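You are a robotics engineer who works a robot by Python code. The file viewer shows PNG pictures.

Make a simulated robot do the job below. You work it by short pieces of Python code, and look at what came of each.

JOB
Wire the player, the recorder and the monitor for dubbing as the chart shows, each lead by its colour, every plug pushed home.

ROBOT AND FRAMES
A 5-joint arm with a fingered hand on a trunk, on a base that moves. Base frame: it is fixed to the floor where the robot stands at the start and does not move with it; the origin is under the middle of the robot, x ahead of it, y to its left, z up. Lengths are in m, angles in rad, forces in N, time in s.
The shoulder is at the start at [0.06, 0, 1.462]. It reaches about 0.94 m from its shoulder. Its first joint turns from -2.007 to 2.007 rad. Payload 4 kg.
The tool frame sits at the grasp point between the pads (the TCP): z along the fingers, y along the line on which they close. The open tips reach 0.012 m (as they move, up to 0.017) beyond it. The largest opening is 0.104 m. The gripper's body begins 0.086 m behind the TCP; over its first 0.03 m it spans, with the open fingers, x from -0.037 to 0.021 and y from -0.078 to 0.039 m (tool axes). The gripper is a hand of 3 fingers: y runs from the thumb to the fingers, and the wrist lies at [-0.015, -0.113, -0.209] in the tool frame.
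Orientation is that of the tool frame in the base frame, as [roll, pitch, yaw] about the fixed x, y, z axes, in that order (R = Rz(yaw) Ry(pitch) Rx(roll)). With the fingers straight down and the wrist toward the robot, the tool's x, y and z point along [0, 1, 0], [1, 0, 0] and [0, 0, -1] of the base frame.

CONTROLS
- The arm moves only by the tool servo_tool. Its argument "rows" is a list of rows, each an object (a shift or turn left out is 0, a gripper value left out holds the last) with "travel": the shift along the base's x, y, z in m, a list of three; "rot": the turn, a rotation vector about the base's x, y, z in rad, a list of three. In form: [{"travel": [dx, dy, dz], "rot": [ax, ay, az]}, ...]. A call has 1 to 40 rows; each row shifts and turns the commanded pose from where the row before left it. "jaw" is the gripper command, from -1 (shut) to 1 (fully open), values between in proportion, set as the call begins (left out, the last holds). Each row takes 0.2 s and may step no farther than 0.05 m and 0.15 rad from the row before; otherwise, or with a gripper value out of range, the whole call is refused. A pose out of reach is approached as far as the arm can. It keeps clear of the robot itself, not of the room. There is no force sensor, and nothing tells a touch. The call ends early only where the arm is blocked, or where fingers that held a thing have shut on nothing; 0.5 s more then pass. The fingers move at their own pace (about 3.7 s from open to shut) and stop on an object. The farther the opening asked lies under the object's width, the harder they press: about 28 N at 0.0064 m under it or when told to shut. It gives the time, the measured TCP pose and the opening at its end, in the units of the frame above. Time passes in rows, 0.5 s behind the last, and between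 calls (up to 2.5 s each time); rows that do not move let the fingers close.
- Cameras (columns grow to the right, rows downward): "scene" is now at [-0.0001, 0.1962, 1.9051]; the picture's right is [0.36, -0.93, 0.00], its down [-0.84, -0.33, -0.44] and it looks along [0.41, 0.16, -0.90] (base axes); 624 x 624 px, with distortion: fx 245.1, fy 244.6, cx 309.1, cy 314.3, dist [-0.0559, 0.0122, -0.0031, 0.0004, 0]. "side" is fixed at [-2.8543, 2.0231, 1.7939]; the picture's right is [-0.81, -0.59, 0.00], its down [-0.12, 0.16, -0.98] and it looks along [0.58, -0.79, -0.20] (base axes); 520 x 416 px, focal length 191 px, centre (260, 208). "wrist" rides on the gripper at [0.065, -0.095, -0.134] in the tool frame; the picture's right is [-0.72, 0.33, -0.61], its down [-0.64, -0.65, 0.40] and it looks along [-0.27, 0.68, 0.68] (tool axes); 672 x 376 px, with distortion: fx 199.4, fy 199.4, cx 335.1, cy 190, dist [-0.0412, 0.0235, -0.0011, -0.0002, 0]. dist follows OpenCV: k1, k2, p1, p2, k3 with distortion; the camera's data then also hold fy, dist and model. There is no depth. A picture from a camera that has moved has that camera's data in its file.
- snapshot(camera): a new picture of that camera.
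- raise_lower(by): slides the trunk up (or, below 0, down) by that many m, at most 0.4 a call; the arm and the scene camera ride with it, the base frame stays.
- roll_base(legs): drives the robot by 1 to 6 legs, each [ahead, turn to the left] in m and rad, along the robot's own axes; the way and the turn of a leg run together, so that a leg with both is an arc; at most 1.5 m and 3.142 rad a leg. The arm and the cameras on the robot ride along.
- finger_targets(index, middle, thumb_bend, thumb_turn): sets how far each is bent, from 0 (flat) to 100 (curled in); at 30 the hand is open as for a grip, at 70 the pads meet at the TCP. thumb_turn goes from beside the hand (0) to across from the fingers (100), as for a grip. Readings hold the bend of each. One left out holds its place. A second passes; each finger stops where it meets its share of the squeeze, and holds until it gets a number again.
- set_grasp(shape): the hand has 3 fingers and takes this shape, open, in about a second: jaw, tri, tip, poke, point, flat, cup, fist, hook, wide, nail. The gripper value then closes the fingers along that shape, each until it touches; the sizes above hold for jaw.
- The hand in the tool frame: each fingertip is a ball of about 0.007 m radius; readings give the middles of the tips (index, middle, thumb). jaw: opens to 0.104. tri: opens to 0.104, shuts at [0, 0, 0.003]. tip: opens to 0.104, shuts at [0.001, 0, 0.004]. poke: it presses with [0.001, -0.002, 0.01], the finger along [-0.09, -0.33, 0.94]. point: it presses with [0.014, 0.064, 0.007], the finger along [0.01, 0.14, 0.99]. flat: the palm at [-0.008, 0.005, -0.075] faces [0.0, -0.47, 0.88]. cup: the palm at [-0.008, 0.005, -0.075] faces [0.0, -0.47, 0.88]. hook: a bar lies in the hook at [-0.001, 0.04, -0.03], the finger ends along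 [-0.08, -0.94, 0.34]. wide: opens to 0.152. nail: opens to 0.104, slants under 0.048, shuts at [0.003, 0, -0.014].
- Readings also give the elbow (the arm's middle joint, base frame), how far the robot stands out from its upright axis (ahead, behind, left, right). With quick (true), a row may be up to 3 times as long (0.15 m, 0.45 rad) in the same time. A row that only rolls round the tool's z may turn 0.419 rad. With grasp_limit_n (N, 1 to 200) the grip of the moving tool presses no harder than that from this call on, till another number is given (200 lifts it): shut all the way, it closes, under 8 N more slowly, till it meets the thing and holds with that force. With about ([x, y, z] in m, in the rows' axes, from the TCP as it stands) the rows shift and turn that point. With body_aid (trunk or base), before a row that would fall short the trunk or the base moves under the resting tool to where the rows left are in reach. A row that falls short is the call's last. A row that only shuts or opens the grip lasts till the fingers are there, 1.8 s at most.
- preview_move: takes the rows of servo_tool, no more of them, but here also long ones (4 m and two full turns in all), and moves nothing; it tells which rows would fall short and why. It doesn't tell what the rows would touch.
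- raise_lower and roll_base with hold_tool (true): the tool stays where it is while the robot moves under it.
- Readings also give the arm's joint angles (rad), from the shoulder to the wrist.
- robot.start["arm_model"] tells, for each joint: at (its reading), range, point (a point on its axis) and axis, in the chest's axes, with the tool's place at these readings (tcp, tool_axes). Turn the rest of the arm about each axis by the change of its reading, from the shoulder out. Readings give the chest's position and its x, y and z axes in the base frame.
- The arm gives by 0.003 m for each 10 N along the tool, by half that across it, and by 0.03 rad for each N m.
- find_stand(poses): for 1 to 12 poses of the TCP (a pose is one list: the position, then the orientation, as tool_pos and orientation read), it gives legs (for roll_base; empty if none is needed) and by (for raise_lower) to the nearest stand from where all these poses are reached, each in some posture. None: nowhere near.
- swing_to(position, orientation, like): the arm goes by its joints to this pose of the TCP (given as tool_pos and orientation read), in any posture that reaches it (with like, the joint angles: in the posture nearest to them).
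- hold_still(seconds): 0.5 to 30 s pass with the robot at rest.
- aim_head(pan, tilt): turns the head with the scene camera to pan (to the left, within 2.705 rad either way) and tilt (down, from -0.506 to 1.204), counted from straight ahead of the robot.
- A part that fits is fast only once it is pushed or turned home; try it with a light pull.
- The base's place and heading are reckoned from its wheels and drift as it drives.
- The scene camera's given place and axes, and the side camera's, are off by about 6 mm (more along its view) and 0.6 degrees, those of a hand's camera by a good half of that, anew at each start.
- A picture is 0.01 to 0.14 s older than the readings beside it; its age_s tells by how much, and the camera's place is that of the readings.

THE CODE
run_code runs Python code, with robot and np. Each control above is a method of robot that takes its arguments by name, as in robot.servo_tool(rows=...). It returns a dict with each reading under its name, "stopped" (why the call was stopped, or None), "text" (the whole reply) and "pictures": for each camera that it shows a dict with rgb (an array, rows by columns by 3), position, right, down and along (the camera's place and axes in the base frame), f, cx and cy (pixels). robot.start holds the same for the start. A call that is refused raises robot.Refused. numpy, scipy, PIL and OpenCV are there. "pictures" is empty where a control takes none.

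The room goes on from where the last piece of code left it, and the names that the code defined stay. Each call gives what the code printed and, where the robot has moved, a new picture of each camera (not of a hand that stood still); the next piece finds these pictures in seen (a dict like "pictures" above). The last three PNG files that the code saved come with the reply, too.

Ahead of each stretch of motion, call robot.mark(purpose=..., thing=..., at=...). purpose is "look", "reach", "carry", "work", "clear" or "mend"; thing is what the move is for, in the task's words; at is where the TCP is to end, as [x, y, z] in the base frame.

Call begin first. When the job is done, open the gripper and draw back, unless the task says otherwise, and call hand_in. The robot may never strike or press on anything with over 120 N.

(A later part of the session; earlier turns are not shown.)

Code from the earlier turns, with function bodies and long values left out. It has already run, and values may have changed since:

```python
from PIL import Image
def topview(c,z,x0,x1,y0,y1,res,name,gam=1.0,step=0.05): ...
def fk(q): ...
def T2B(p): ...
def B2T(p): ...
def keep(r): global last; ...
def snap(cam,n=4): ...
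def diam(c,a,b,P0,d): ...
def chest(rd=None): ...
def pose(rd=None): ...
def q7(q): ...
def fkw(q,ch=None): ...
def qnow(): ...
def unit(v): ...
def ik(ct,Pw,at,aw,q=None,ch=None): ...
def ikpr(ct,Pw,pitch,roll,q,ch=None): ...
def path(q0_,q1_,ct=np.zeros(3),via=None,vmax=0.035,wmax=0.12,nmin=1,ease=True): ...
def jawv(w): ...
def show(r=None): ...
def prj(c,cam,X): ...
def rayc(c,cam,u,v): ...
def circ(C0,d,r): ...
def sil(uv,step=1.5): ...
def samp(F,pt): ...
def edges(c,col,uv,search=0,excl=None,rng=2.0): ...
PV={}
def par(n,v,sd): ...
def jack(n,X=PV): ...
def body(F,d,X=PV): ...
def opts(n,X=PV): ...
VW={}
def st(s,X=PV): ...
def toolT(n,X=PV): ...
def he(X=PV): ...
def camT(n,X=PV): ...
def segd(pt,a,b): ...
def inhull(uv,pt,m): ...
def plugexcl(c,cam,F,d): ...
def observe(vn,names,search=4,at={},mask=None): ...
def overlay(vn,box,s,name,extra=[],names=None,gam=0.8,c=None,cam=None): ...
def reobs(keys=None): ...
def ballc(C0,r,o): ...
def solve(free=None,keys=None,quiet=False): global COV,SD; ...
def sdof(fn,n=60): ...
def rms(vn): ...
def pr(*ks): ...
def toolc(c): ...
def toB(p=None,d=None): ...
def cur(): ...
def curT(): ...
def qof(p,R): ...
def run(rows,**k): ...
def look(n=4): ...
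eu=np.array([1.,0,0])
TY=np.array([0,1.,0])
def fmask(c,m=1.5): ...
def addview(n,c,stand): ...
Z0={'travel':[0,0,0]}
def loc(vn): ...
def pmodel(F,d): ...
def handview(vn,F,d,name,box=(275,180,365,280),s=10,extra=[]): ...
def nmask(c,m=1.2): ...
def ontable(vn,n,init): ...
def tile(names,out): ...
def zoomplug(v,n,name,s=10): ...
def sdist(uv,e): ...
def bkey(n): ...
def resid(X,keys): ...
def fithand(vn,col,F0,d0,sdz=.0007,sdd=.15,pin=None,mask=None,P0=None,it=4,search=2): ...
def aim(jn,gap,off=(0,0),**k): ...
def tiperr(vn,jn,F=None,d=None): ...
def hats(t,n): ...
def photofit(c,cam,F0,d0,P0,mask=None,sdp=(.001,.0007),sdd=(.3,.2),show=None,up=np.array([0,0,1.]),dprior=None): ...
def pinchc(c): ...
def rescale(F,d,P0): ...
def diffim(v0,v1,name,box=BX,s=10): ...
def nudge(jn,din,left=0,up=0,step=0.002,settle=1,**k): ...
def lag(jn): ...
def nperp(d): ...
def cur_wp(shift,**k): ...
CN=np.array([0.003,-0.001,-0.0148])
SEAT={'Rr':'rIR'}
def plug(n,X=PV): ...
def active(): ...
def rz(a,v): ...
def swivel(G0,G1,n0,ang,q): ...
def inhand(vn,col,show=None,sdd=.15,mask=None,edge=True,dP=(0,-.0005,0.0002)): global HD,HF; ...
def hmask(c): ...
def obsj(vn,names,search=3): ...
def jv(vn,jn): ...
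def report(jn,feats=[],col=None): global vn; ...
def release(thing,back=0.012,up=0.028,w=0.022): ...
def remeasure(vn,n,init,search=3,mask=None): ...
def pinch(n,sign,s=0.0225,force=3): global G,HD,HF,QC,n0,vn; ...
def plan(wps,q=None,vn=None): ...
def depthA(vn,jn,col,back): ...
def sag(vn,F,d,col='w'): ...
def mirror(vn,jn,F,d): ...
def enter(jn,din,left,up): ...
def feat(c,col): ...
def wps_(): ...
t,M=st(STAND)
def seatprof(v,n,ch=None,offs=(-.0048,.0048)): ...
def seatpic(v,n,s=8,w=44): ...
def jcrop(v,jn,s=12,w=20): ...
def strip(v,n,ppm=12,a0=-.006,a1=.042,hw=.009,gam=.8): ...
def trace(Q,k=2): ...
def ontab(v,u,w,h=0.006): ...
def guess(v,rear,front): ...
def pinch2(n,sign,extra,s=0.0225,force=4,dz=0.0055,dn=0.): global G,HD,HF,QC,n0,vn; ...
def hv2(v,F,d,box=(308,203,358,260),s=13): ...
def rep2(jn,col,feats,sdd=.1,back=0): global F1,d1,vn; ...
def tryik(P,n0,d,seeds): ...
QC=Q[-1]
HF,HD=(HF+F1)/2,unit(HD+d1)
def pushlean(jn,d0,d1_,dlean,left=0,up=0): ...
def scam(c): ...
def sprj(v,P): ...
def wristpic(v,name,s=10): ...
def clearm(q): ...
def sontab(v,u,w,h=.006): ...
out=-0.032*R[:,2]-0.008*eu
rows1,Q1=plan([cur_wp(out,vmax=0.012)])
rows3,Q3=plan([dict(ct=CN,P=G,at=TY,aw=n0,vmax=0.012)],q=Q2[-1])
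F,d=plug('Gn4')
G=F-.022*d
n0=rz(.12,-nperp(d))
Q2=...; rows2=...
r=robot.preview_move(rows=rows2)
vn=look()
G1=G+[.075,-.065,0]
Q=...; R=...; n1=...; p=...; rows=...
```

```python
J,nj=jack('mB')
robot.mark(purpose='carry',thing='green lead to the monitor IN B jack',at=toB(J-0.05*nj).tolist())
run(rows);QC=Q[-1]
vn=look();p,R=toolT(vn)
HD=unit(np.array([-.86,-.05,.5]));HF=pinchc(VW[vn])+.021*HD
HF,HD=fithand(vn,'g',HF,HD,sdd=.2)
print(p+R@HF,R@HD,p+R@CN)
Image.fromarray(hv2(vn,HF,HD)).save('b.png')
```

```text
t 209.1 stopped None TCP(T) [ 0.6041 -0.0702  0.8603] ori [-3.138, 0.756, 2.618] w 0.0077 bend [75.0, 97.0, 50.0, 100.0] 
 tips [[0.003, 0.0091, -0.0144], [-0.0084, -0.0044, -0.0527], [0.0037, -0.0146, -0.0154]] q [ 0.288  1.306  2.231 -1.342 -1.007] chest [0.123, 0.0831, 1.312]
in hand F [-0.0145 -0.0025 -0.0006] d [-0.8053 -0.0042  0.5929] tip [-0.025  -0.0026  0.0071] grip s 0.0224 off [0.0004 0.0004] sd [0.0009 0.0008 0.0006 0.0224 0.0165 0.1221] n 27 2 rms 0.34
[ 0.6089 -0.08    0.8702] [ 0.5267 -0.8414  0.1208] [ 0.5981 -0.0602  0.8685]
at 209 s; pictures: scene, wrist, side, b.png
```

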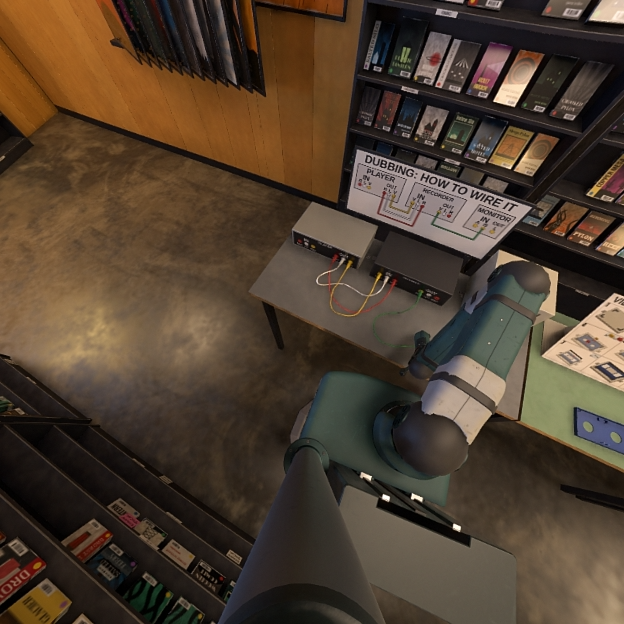

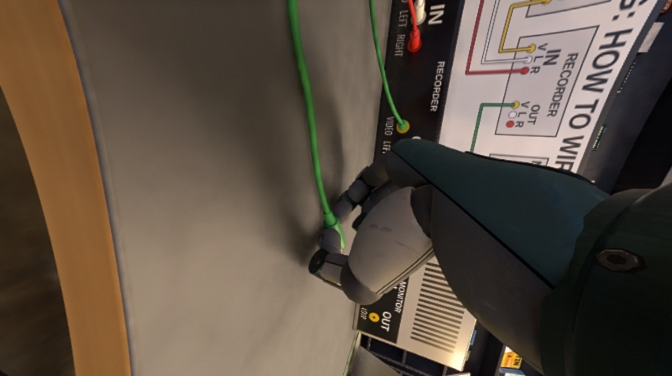

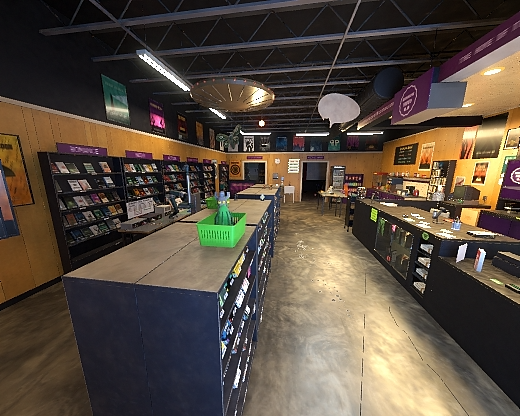

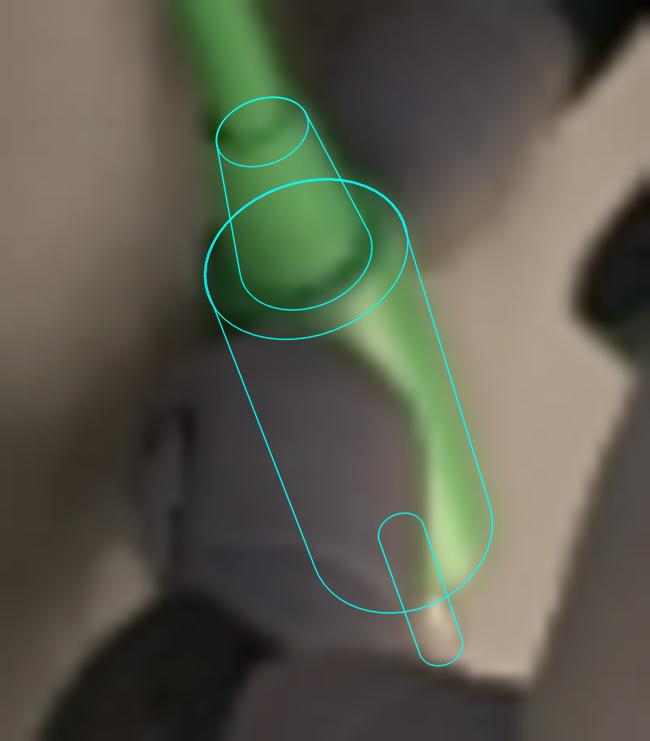

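```python
HD=unit(np.array([-.875,-.04,.48]));HF=pinchc(VW[vn])+.0215*HD
rows,Q=plan([dict(ct=CN,P=G1+[0,0,.018],at=TY,aw=n1,vmax=.008,ease=False),
     aim('mB',0.025,seed=[.5,1.1,1.5,.1,-2.3],via=[np.array([.64,-.17,.935]),np.array([.69,-.25,.915])],vmax=.025,wmax=.11)],q=QC);print(len(rows));trace(Q,3);print(clearm(Q[-1]))
r=robot.preview_move(rows=rows);print(r['text'][:100]);assert 'every row' in r['text']
run([Z0]+rows,jaw=-1,grasp_limit_n=17)
vn=look()
Image.fromarray(VW[vn]['rgb']).resize((1344,752),Image.BICUBIC).save('b.png')
F1,d1=fithand(vn,'g',HF,HD,sdd=.2);e=tiperr(vn,'mB',F1,d1)
handview(vn,F1,d1,'a.png',(290,180,400,290),8,extra=jv(vn,'mB'))
```

```text
19
[ 0.29  1.32  2.22 -1.35 -1.01] [ 0.6   -0.061  0.867] low [ 0.615 -0.053  0.864] front [ 0.635 -0.031  0.895] cam [ 0.452 -0.004  0.91 ]
[ 0.29  1.26  2.27 -1.34 -1.01] [ 0.6   -0.061  0.885] low [ 0.615 -0.053  0.882] front [ 0.635 -0.031  0.913] cam [ 0.452 -0.004  0.928]
[ 0.35  1.17  2.26 -1.16 -1.2 ] [ 0.609 -0.096  0.897] low [ 0.623 -0.088  0.891] front [ 0.645 -0.061  0.917] cam [ 0.464 -0.04   0.948]
[ 0.44  1.09  2.18 -0.88 -1.49] [ 0.627 -0.146  0.906] low [ 0.652 -0.106  0.894] front [ 0.662 -0.105  0.914] cam [ 0.486 -0.096  0.972]
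[ 0.5   1.06  2.01 -0.57 -1.81] [ 0.657 -0.196  0.908] low [ 0.67  -0.155  0.886] front [ 0.685 -0.117  0.949] cam [ 0.522 -0.16   0.994]
[ 0.53  1.1   1.81 -0.28 -2.11] [ 0.694 -0.232  0.904] low [ 0.694 -0.192  0.877] front [ 0.709 -0.144  0.933] cam [ 0.571 -0.215  1.011]
[ 0.54  1.15  1.61 -0.05 -2.34] [ 0.731 -0.249  0.901] low [ 0.719 -0.212  0.872] front [ 0.732 -0.197  0.884] cam [ 0.62  -0.249  1.022]
[ 0.53  1.16  1.56  0.   -2.39] [ 0.74  -0.251  0.9  ] low [ 0.726 -0.215  0.871] front [ 0.742 -0.232  1.013] cam [ 0.632 -0.255  1.024]
(np.float64(-0.07), np.float64(-0.058), array([ 0.726, -0.215,  0.871]), array([ 0.666, -0.183,  1.101]))
every row is in reach
fingertips at the last pose, as now bent (base frame): [[0.767, 0.124, 0.893],
t 213.4 stopped None TCP(T) [ 0.7457 -0.2608  0.8926] ori [-2.185, 0.275, -2.221] w 0.0058 bend [75.0, 100.0, 50.0, 100.0] 
 tips [[0.0043, 0.0095, -0.0137], [-0.0082, -0.0027, -0.0581], [0.0039, -0.0136, -0.0152]] q [ 0.538  1.159  1.578 -0.007 -2.393] chest [0.1234, 0.0831, 1.312]
in hand F [-0.0155 -0.005  -0.0037] d [-0.9    -0.1113  0.4215] tip [-0.0272 -0.0065  0.0018] grip s 0.0223 off [0.0012 0.0008] sd [0.0012 0.0011 0.0009 0.0316 0.0275 0.1259] n 27 7 rms 0.48
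pin end from jack (in,left,up) mm [-28.5  -3.7   2.7] axis (left,up) deg [-0.   5.6]
at 213 s; pictures: scene, wrist, side, b.png, a.png
```

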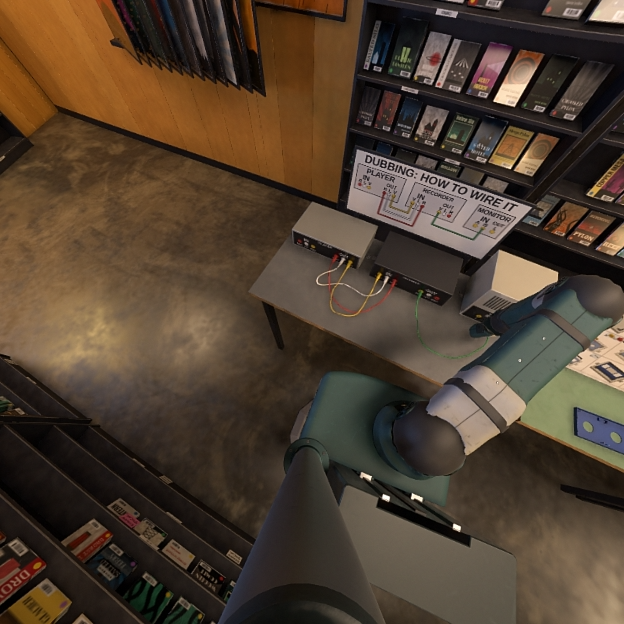

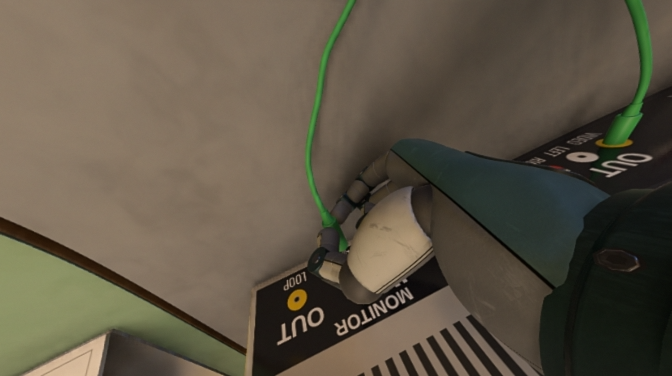

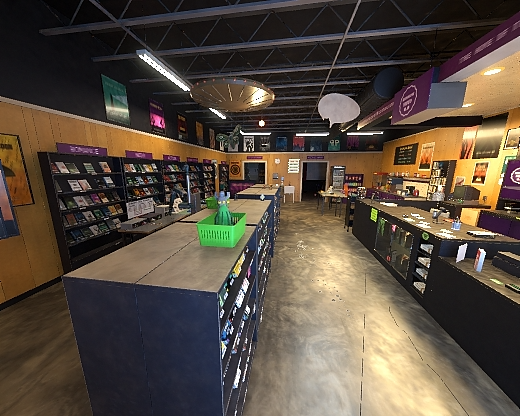

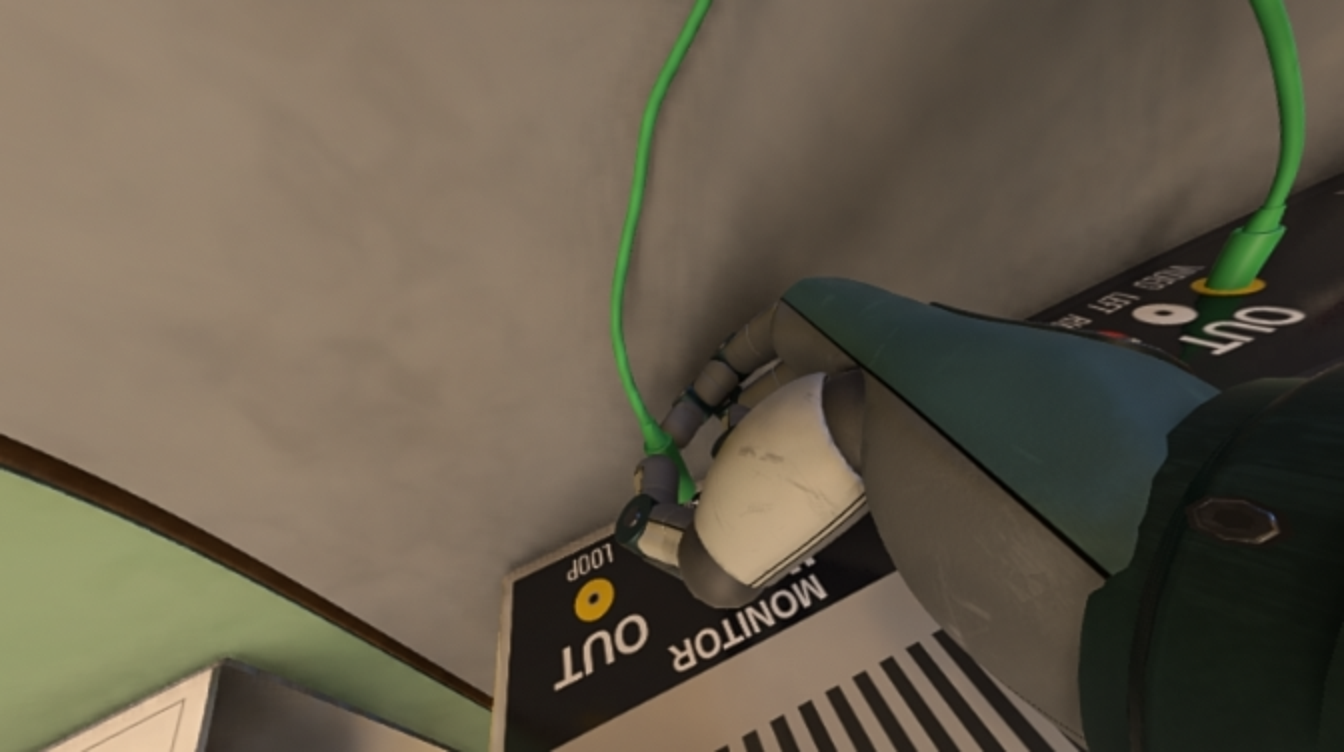

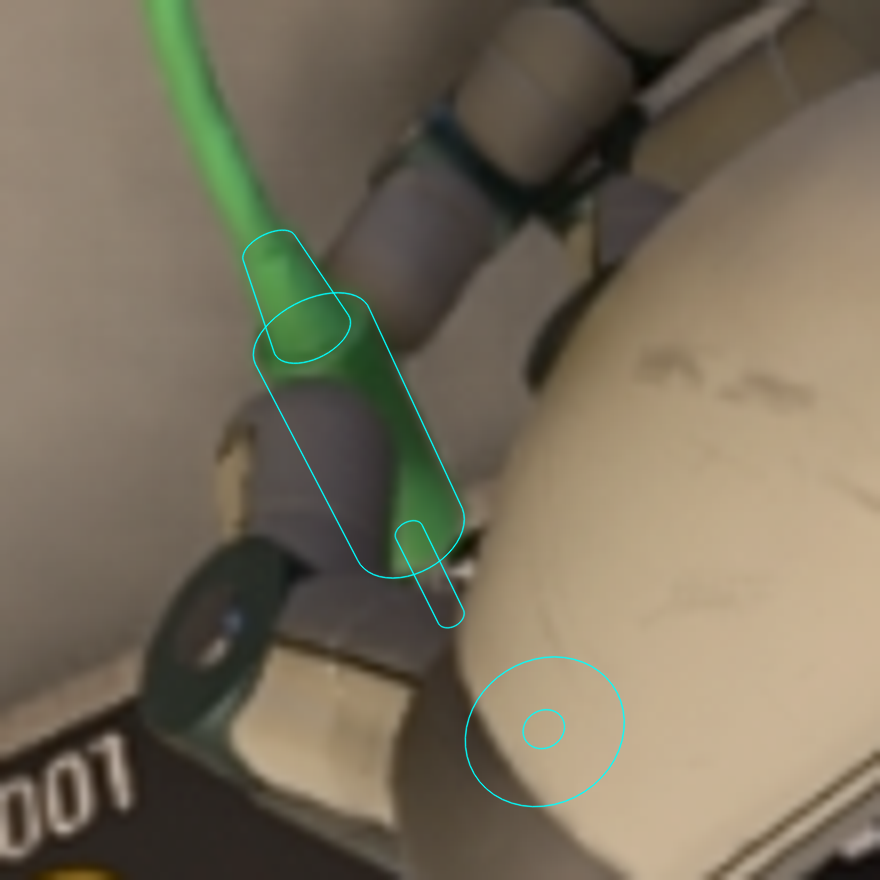

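```python
FE=['mL','rOL']
obsj(vn,FE,3);loc(vn)
c=VW[vn];F1,d1=fithand(vn,'g',F1,d1,sdd=.3,search=0);e=tiperr(vn,'mB',F1,d1)
F2,d2=fithand(vn,'g',F1,d1,sdd=.3,search=0,sdz=.0002,P0=pinchc(c)-[0,0,.0003]);e=tiperr(vn,'mB',F2,d2)
Image.fromarray(np.hstack([hv2(vn,F1,d1),hv2(vn,F2,d2)])).save('a.png')
overlay(vn,(280,280,320,320),16,'b.png')
solve(['v'+vn],[(vn,'mL')],quiet=True);print(PV['v'+vn]);tiperr(vn,'mB',F1,d1)
```

```text
mL:0.10(41) rOL:0.09(47)
corr [ 0.001   0.0021  0.0008  0.0028 -0.0006  0.    ]
in hand F [-0.0155 -0.0051 -0.0037] d [-0.9003 -0.1126  0.4205] tip [-0.0272 -0.0065  0.0018] grip s 0.0223 off [0.0013 0.0007] sd [0.001  0.001  0.0009 0.0303 0.0281 0.126 ] n 27 7 rms 0.47
pin end from jack (in,left,up) mm [-27.6  -1.6   3.6] axis (left,up) deg [-0.   5.8]
in hand F [-0.015  -0.0055 -0.0044] d [-0.8976 -0.1035  0.4284] tip [-0.0267 -0.0069  0.0012] grip s 0.0216 off [0.002  0.0001] sd [0.0004 0.0003 0.0002 0.0268 0.0244 0.1278] n 27 7 rms 0.51
pin end from jack (in,left,up) mm [-28.3  -1.6   4. ] axis (left,up) deg [-0.1  5. ]
[ 0.0012  0.0019  0.0004 -0.0003 -0.0002  0.0013]
pin end from jack (in,left,up) mm [-27.4  -1.7   3.2] axis (left,up) deg [0.1 5.7]
at 213 s; pictures: a.png, b.png
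```

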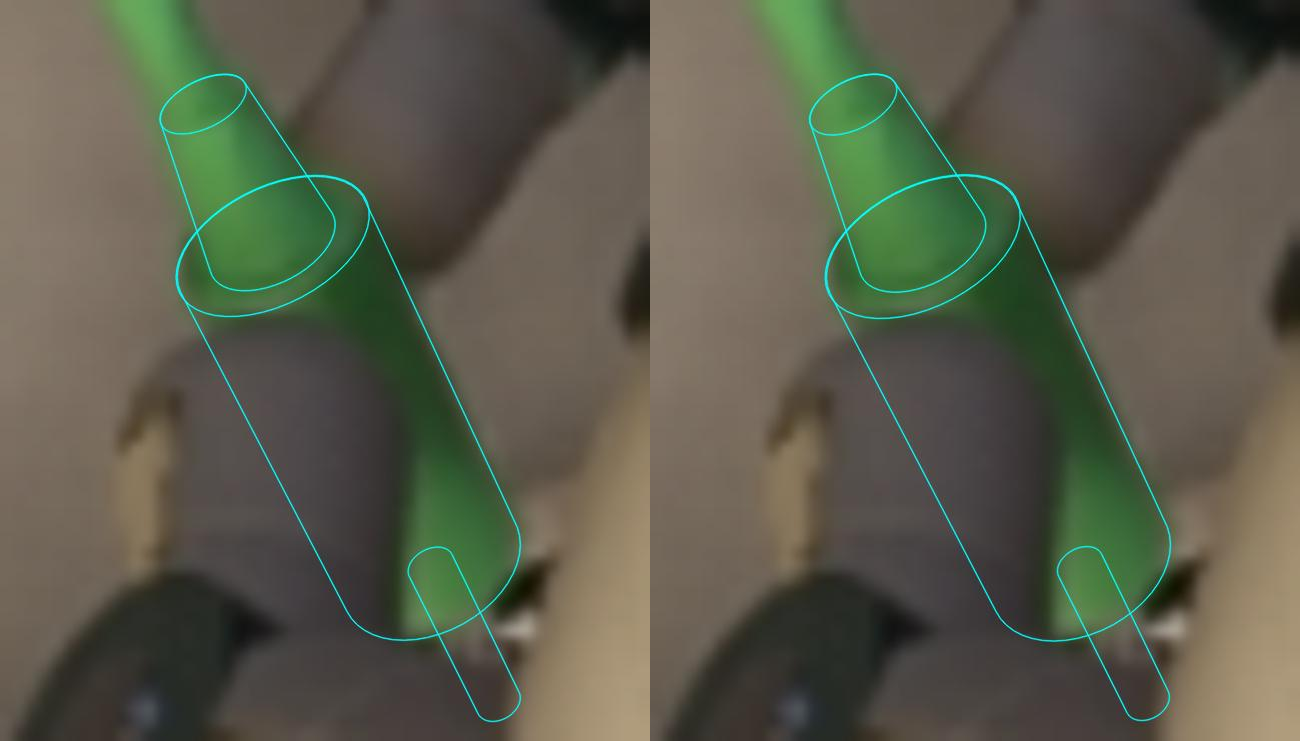

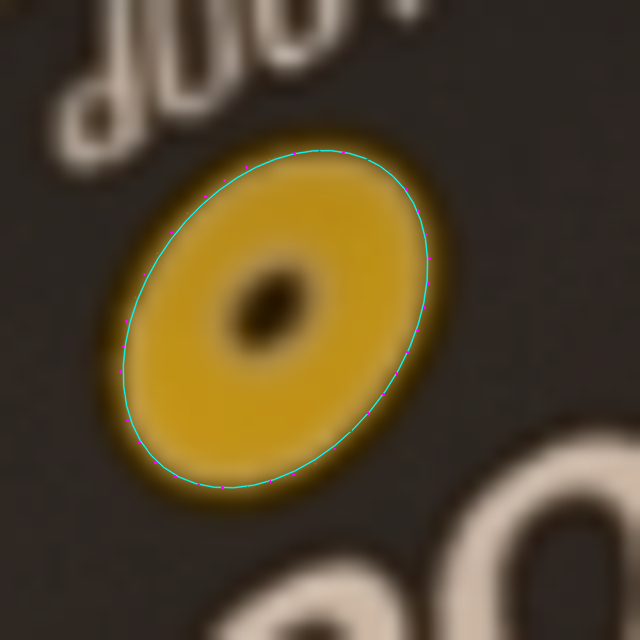

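```python
HF,HD=(F1+F2)/2,unit(d1+d2)
rows,Q=plan([aim('mB',0.0045,vmax=.007,wmax=.05)],vn=vn);print(len(rows));trace(Q,3);print(clearm(Q[-1]))
run(rows+[Z0]*2)
rep2('mB','g',FE,sdd=.2)
Image.fromarray(np.hstack([hv2(vn,HF,HD),hv2(vn,F1,d1)])).save('b.png')
solve(['v'+vn],[(vn,'mL')],quiet=True);print(PV['v'+vn]);tiperr(vn,'mB',F1,d1)
```

```text
4
[ 0.54  1.16  1.58 -0.01 -2.39] [ 0.738 -0.252  0.9  ] low [ 0.724 -0.215  0.871] front [ 0.739 -0.233  1.014] cam [ 0.629 -0.255  1.023]
[ 0.52  1.2   1.44  0.18 -2.38] [ 0.756 -0.25   0.9  ] low [ 0.74  -0.213  0.874] front [ 0.766 -0.235  1.014] cam [ 0.657 -0.259  1.031]
[ 0.52  1.21  1.4   0.23 -2.37] [ 0.761 -0.25   0.9  ] low [ 0.744 -0.212  0.875] front [ 0.773 -0.236  1.014] cam [ 0.665 -0.259  1.033]
(np.float64(-0.036), np.float64(-0.027), array([ 0.744, -0.212,  0.875]), array([ 0.706, -0.191,  1.11 ]))
t 214.7 stopped None TCP(T) [ 0.7697 -0.2562  0.8919] ori [-2.279, 0.207, -2.241] w 0.0058 bend [75.0, 100.0, 50.0, 100.0] 
 tips [[0.0043, 0.0095, -0.0137], [-0.0082, -0.0027, -0.0581], [0.0039, -0.0136, -0.0152]] q [ 0.517  1.208  1.396  0.237 -2.374] chest [0.1233, 0.0831, 1.312]
mL:0.12(44) rOL:0.06(47)
corr [ 0.0017  0.001   0.0011  0.0014 -0.0006  0.0004]
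pin end from jack (in,left,up) mm [-2.6  0.6  0.4] axis (left,up) deg [ 0.1 -0.2]
in hand F [-0.0157 -0.0055 -0.0045] d [-0.9121 -0.1304  0.3887] tip [-0.0276 -0.0072  0.0006] grip s 0.0222 off [0.0013 0.0006] sd [0.0009 0.0008 0.0008 0.0004 0.0109 0.1253] n 27 7 rms 0.35
pin end from jack (in,left,up) mm [-2.3  1.2  1.4] axis (left,up) deg [0.9 2.2]
head [0.1258 0.2113 1.7549]
aim minus measured (in,left,up) mm [-0.7  1.4  2.1]
[ 0.0019  0.0009  0.0008 -0.0004 -0.0004  0.001 ]
pin end from jack (in,left,up) mm [-2.2  1.1  1.2] axis (left,up) deg [0.9 2.2]
at 215 s; pictures: scene, wrist, side, a.png, b.png
```

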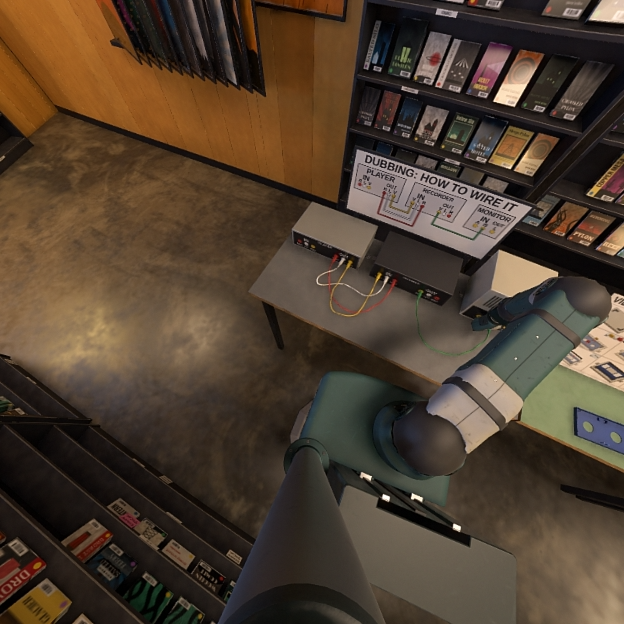

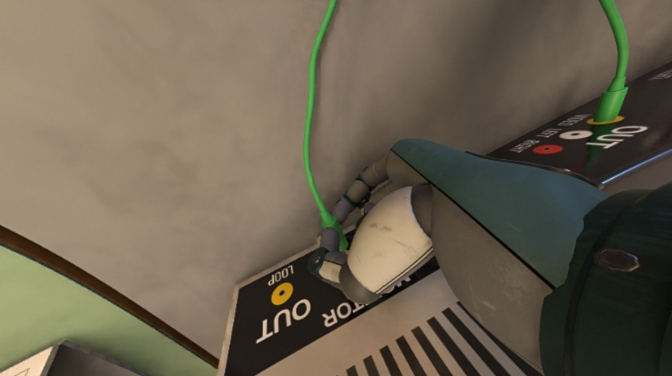

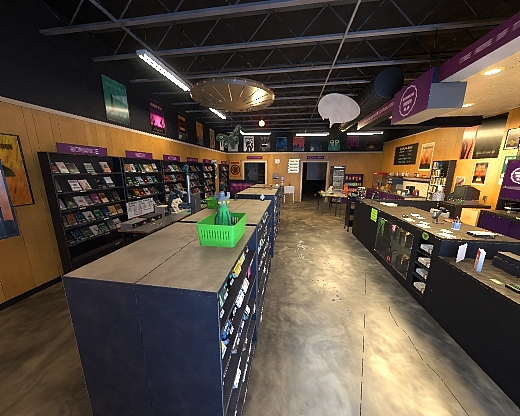

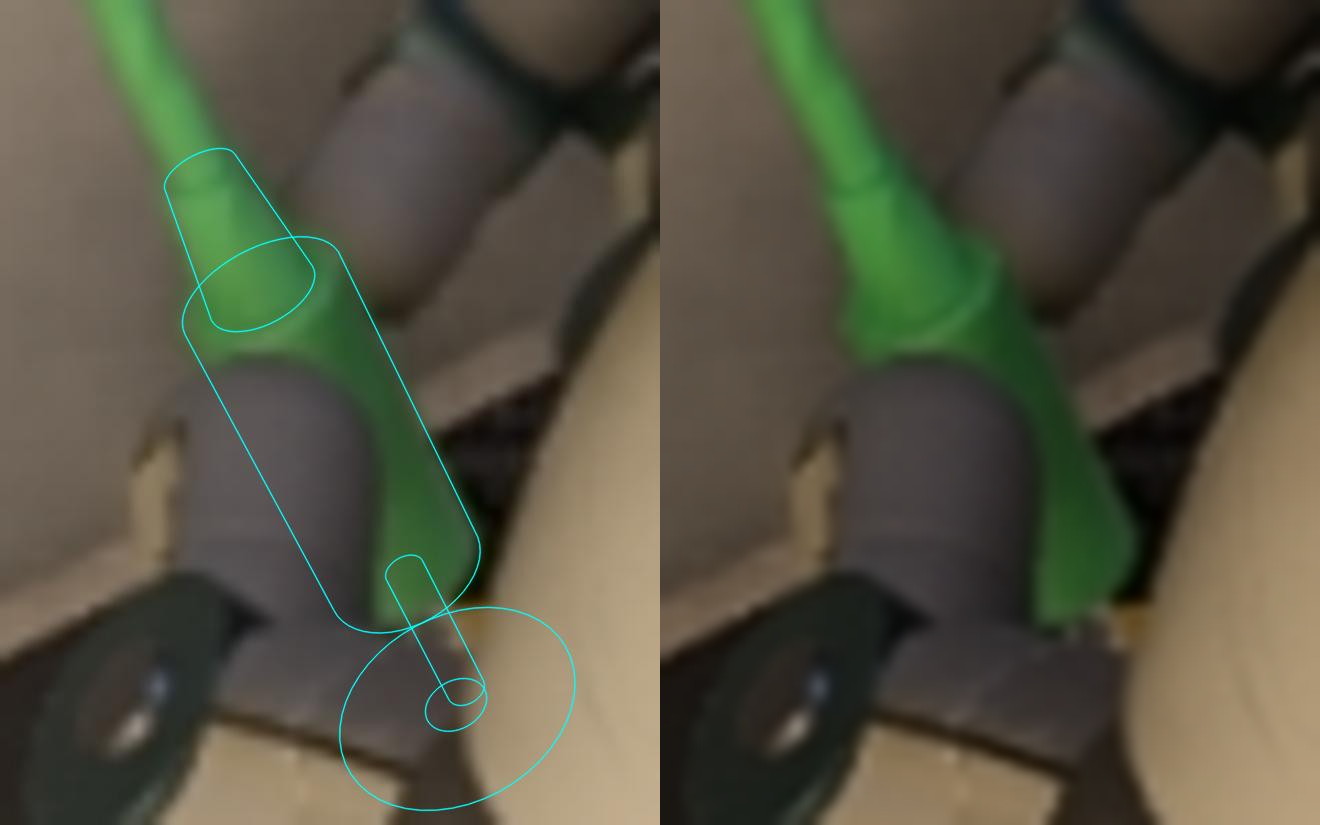

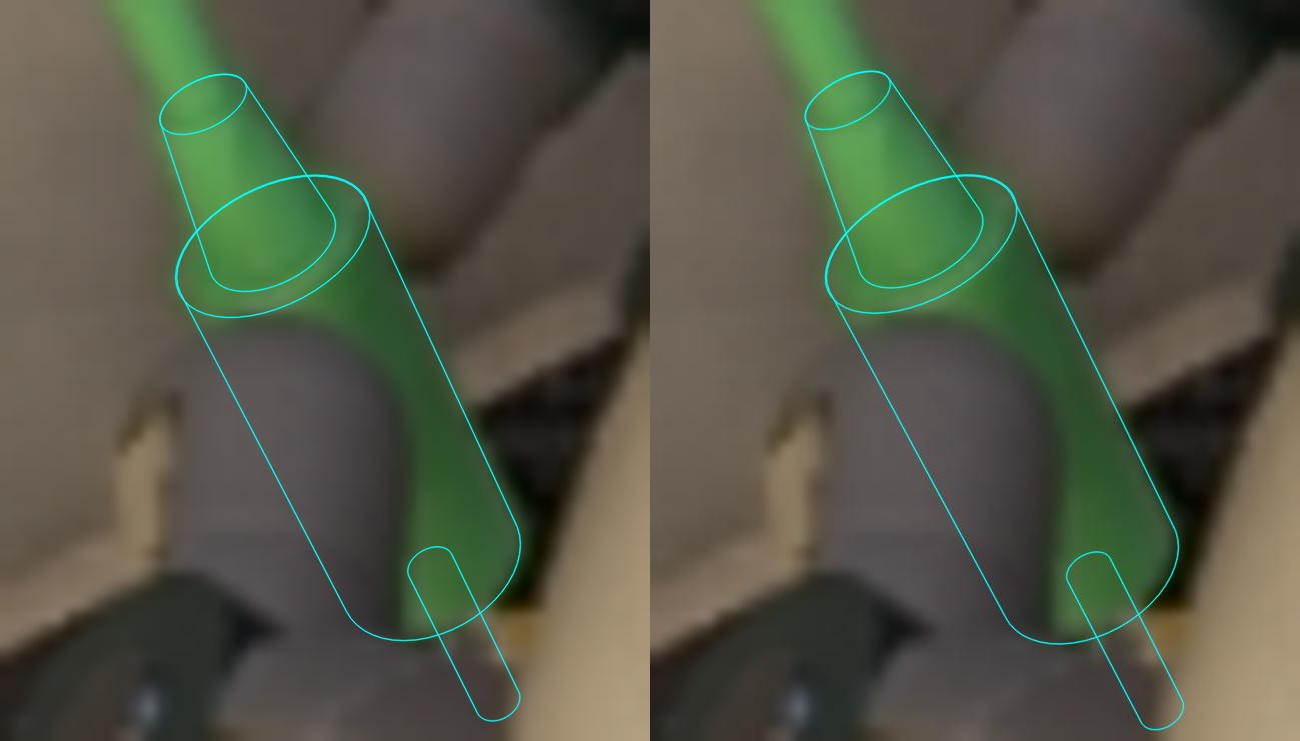

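```python
HF,HD=(HF+F1)/2,unit(HD+d1)
p,R=curT();robot.mark(purpose='work',thing='green plug into the monitor IN B jack',at=toB(p+0.019*nj).tolist())
enter('mB',0.009,-0.0011,-0.0012)
rep2('mB','g',FE,sdd=.1)
```

```text
t 216.2 stopped None TCP(T) [ 0.7766 -0.2588  0.8895] ori [-2.279, 0.207, -2.242] w 0.0058 bend [75.0, 100.0, 50.0, 100.0] 
 tips [[0.0044, 0.0074, -0.014], [-0.0082, -0.0027, -0.0581], [0.0027, -0.0133, -0.0145]] q [ 0.515  1.223  1.361  0.258 -2.37 ] chest [0.1229, 0.0828, 1.312]
mL:0.13(45) rOL:0.05(47)
corr [ 0.0019  0.0007  0.0001 -0.0005 -0.0004  0.0008]
pin end from jack (in,left,up) mm [ 3.6 -0.4  0.3] axis (left,up) deg [0.5 1.1]
in hand F [-0.0154 -0.005  -0.0046] d [-0.909  -0.1036  0.4038] tip [-0.0272 -0.0064  0.0007] grip s 0.0212 off [0.0006 0.0004] sd [0.0007 0.0007 0.0007 0.0257 0.0242 0.1135] n 28 8 rms 0.37
pin end from jack (in,left,up) mm [3.3 0.2 0.1] axis (left,up) deg [1.2 0.5]
head [0.1253 0.2112 1.7549]
aim minus measured (in,left,up) mm [2.5 1.5 0.6]
at 216 s; pictures: scene, wrist, side, a.png
```

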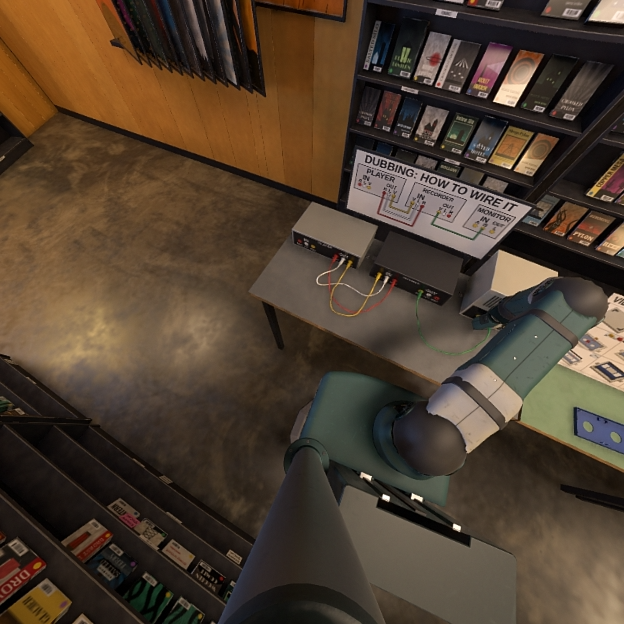

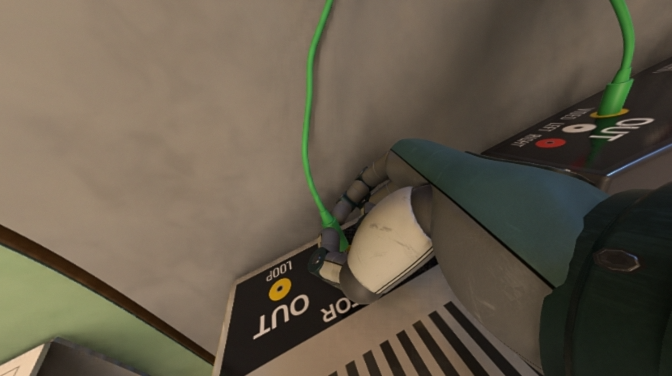

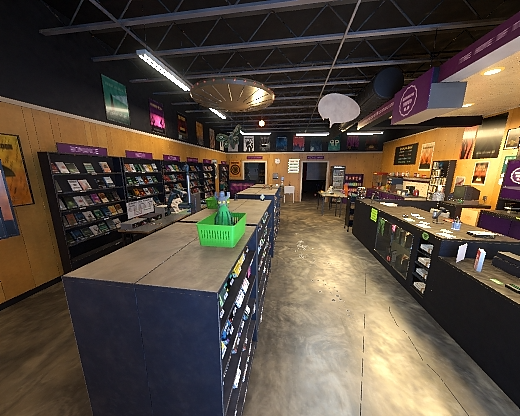

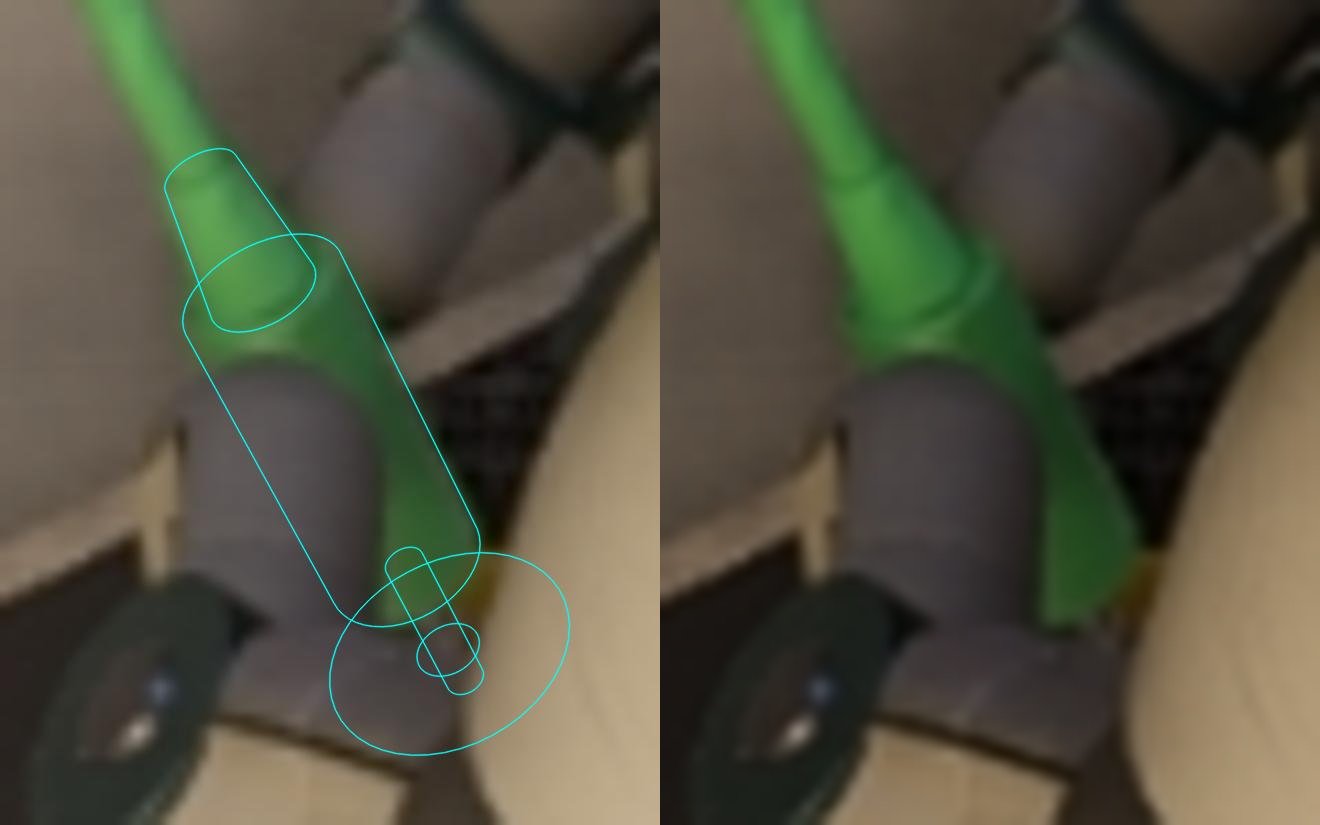

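```python
nudge('mB',0.020,left=0.0003,up=0.002,jaw=-1,grasp_limit_n=26)
rep2('mB','g',FE,sdd=.15,back=.004)
par('Gm',[0,0,0],[.005,.06,.06]);SEAT['Gm']='mB';va=vn
Image.fromarray(np.vstack([strip(vn,'Gm',a0=-.008,hw=.011),strip('81','Gr',a0=-.008,hw=.011),strip(vn,'Gr',a0=-.008,hw=.011)])).save('b.png')
```

```text
t 218.8 stopped None TCP(T) [ 0.7902 -0.2578  0.8912] ori [-2.285, 0.206, -2.242] w 0.005 bend [75.0, 100.0, 50.0, 100.0] 
 tips [[0.0044, 0.0074, -0.014], [-0.0082, -0.0027, -0.0581], [0.0067, -0.0128, -0.0162]] q [ 0.501  1.253  1.286  0.311 -2.36 ] chest [0.1216, 0.082, 1.3105]
mL:0.10(46) rOL:0.06(49)
corr [ 0.0015  0.0004  0.0006  0.0008 -0.0003 -0.0006]
pin end from jack (in,left,up) mm [17.7  0.9  0.6] axis (left,up) deg [0.5 0.8]
in hand F [-0.0107 -0.0052 -0.0058] d [-0.8902 -0.1287  0.437 ] tip [-0.0223 -0.0069 -0.0001] grip s 0.0185 off [0.0007 0.0005] sd [0.0007 0.0008 0.0007 0.0292 0.0262 0.1118] n 28 8 rms 0.43
pin end from jack (in,left,up) mm [12.7 -0.3  0.3] axis (left,up) deg [-1.3 -0.1]
head [0.1231 0.2107 1.7549]
aim minus measured (in,left,up) mm [8.  0.2 2.6]
at 219 s; pictures: scene, wrist, side, a.png, b.png
```

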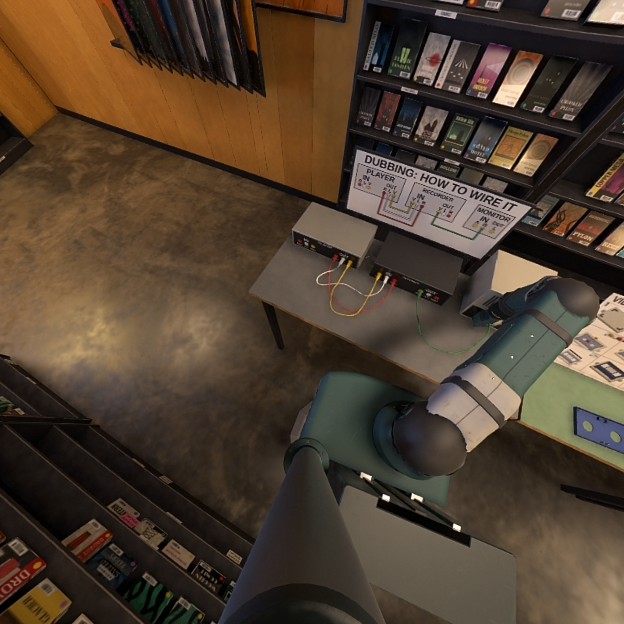

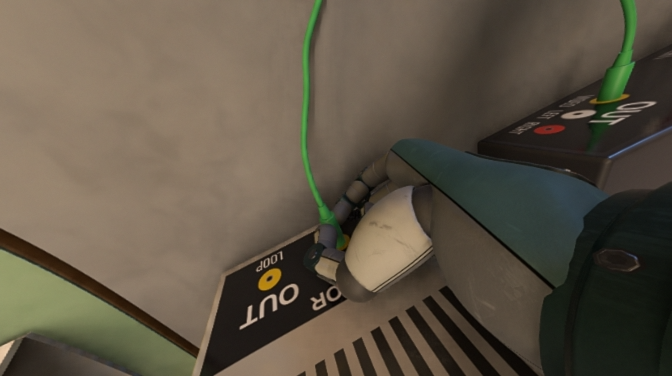

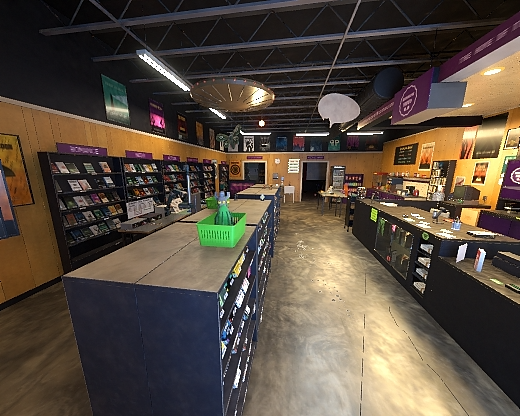

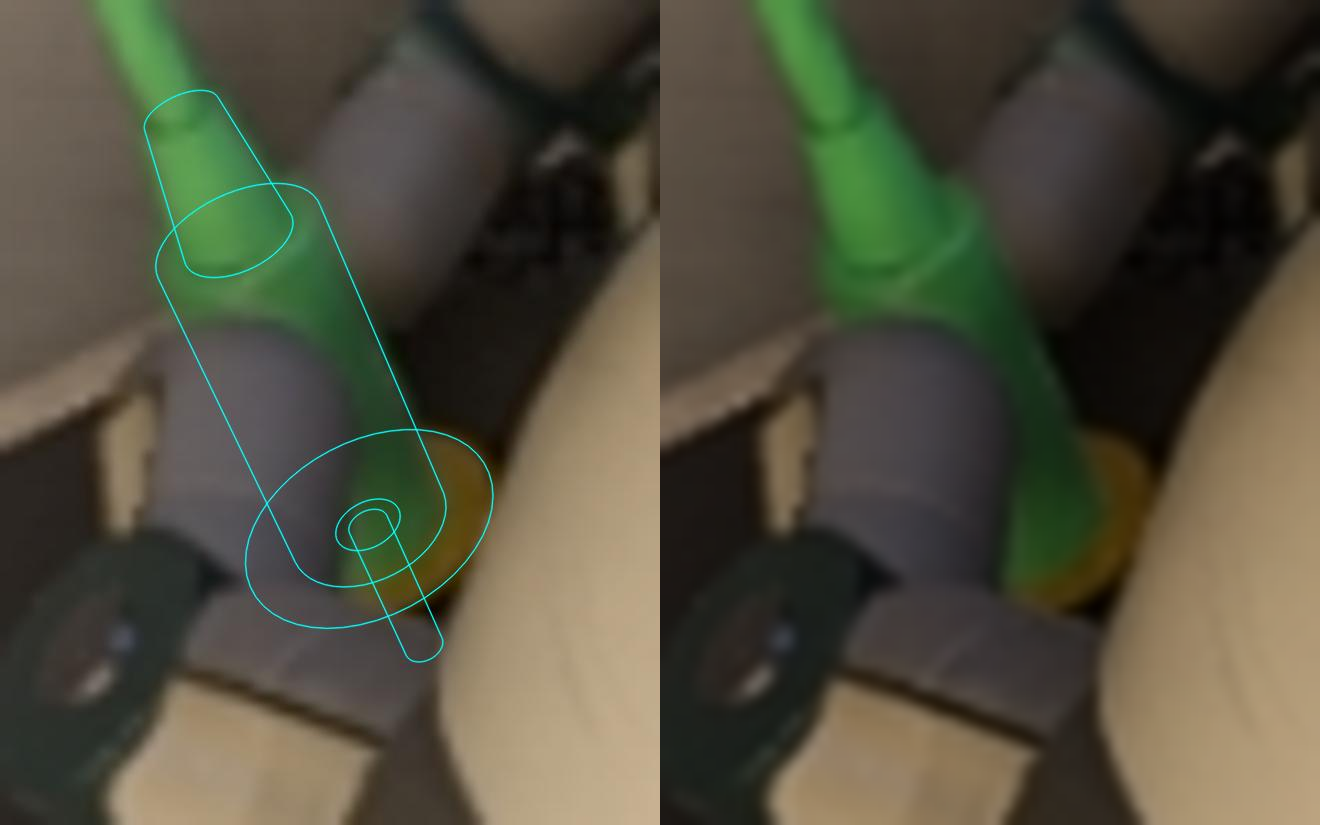

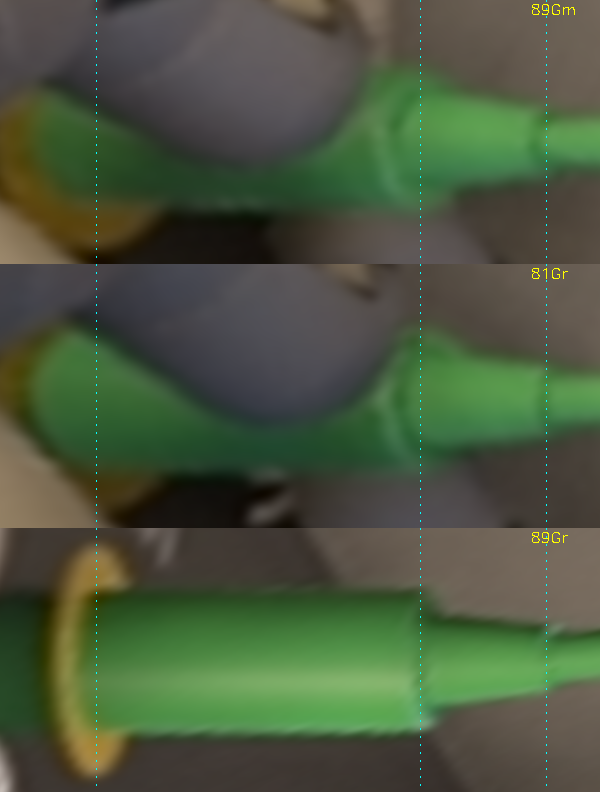

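```python
nudge('mB',-0.013,step=.004)
rep2('mB','g',FE,sdd=.15,back=.003)
Image.fromarray(np.vstack([strip(va,'Gm',a0=-.008,hw=.011),strip(vn,'Gm',a0=-.008,hw=.011),strip(vn,'Gr',a0=-.008,hw=.011)])).save('b.png')
```

```text
t 219.9 stopped None TCP(T) [ 0.7884 -0.2586  0.8924] ori [-2.277, 0.209, -2.238] w 0.0036 bend [75.0, 100.0, 50.0, 100.0] 
 tips [[0.0032, 0.0078, -0.0131], [-0.0082, -0.0027, -0.0581], [0.0055, -0.0118, -0.0152]] q [ 0.506  1.236  1.318  0.284 -2.363] chest [0.1237, 0.0828, 1.3122]
mL:0.13(44) rOL:0.10(48)
corr [ 0.0026  0.0014  0.0003 -0.0005 -0.0009 -0.    ]
pin end from jack (in,left,up) mm [16.1  1.3  1.9] axis (left,up) deg [0.7 1. ]
in hand F [-0.0117 -0.0047 -0.0045] d [-0.8799 -0.1337  0.456 ] tip [-0.0231 -0.0064  0.0014] grip s 0.0185 off [0.0008 0.0005] sd [0.0008 0.0008 0.0007 0.0289 0.0253 0.1139] n 28 7 rms 0.40
pin end from jack (in,left,up) mm [12.5 -0.2  0.4] axis (left,up) deg [-2.3 -0.5]
head [0.1268 0.2108 1.7549]
aim minus measured (in,left,up) mm [-2.2  0.6  1.1]
at 220 s; pictures: scene, wrist, side, a.png, b.png
```

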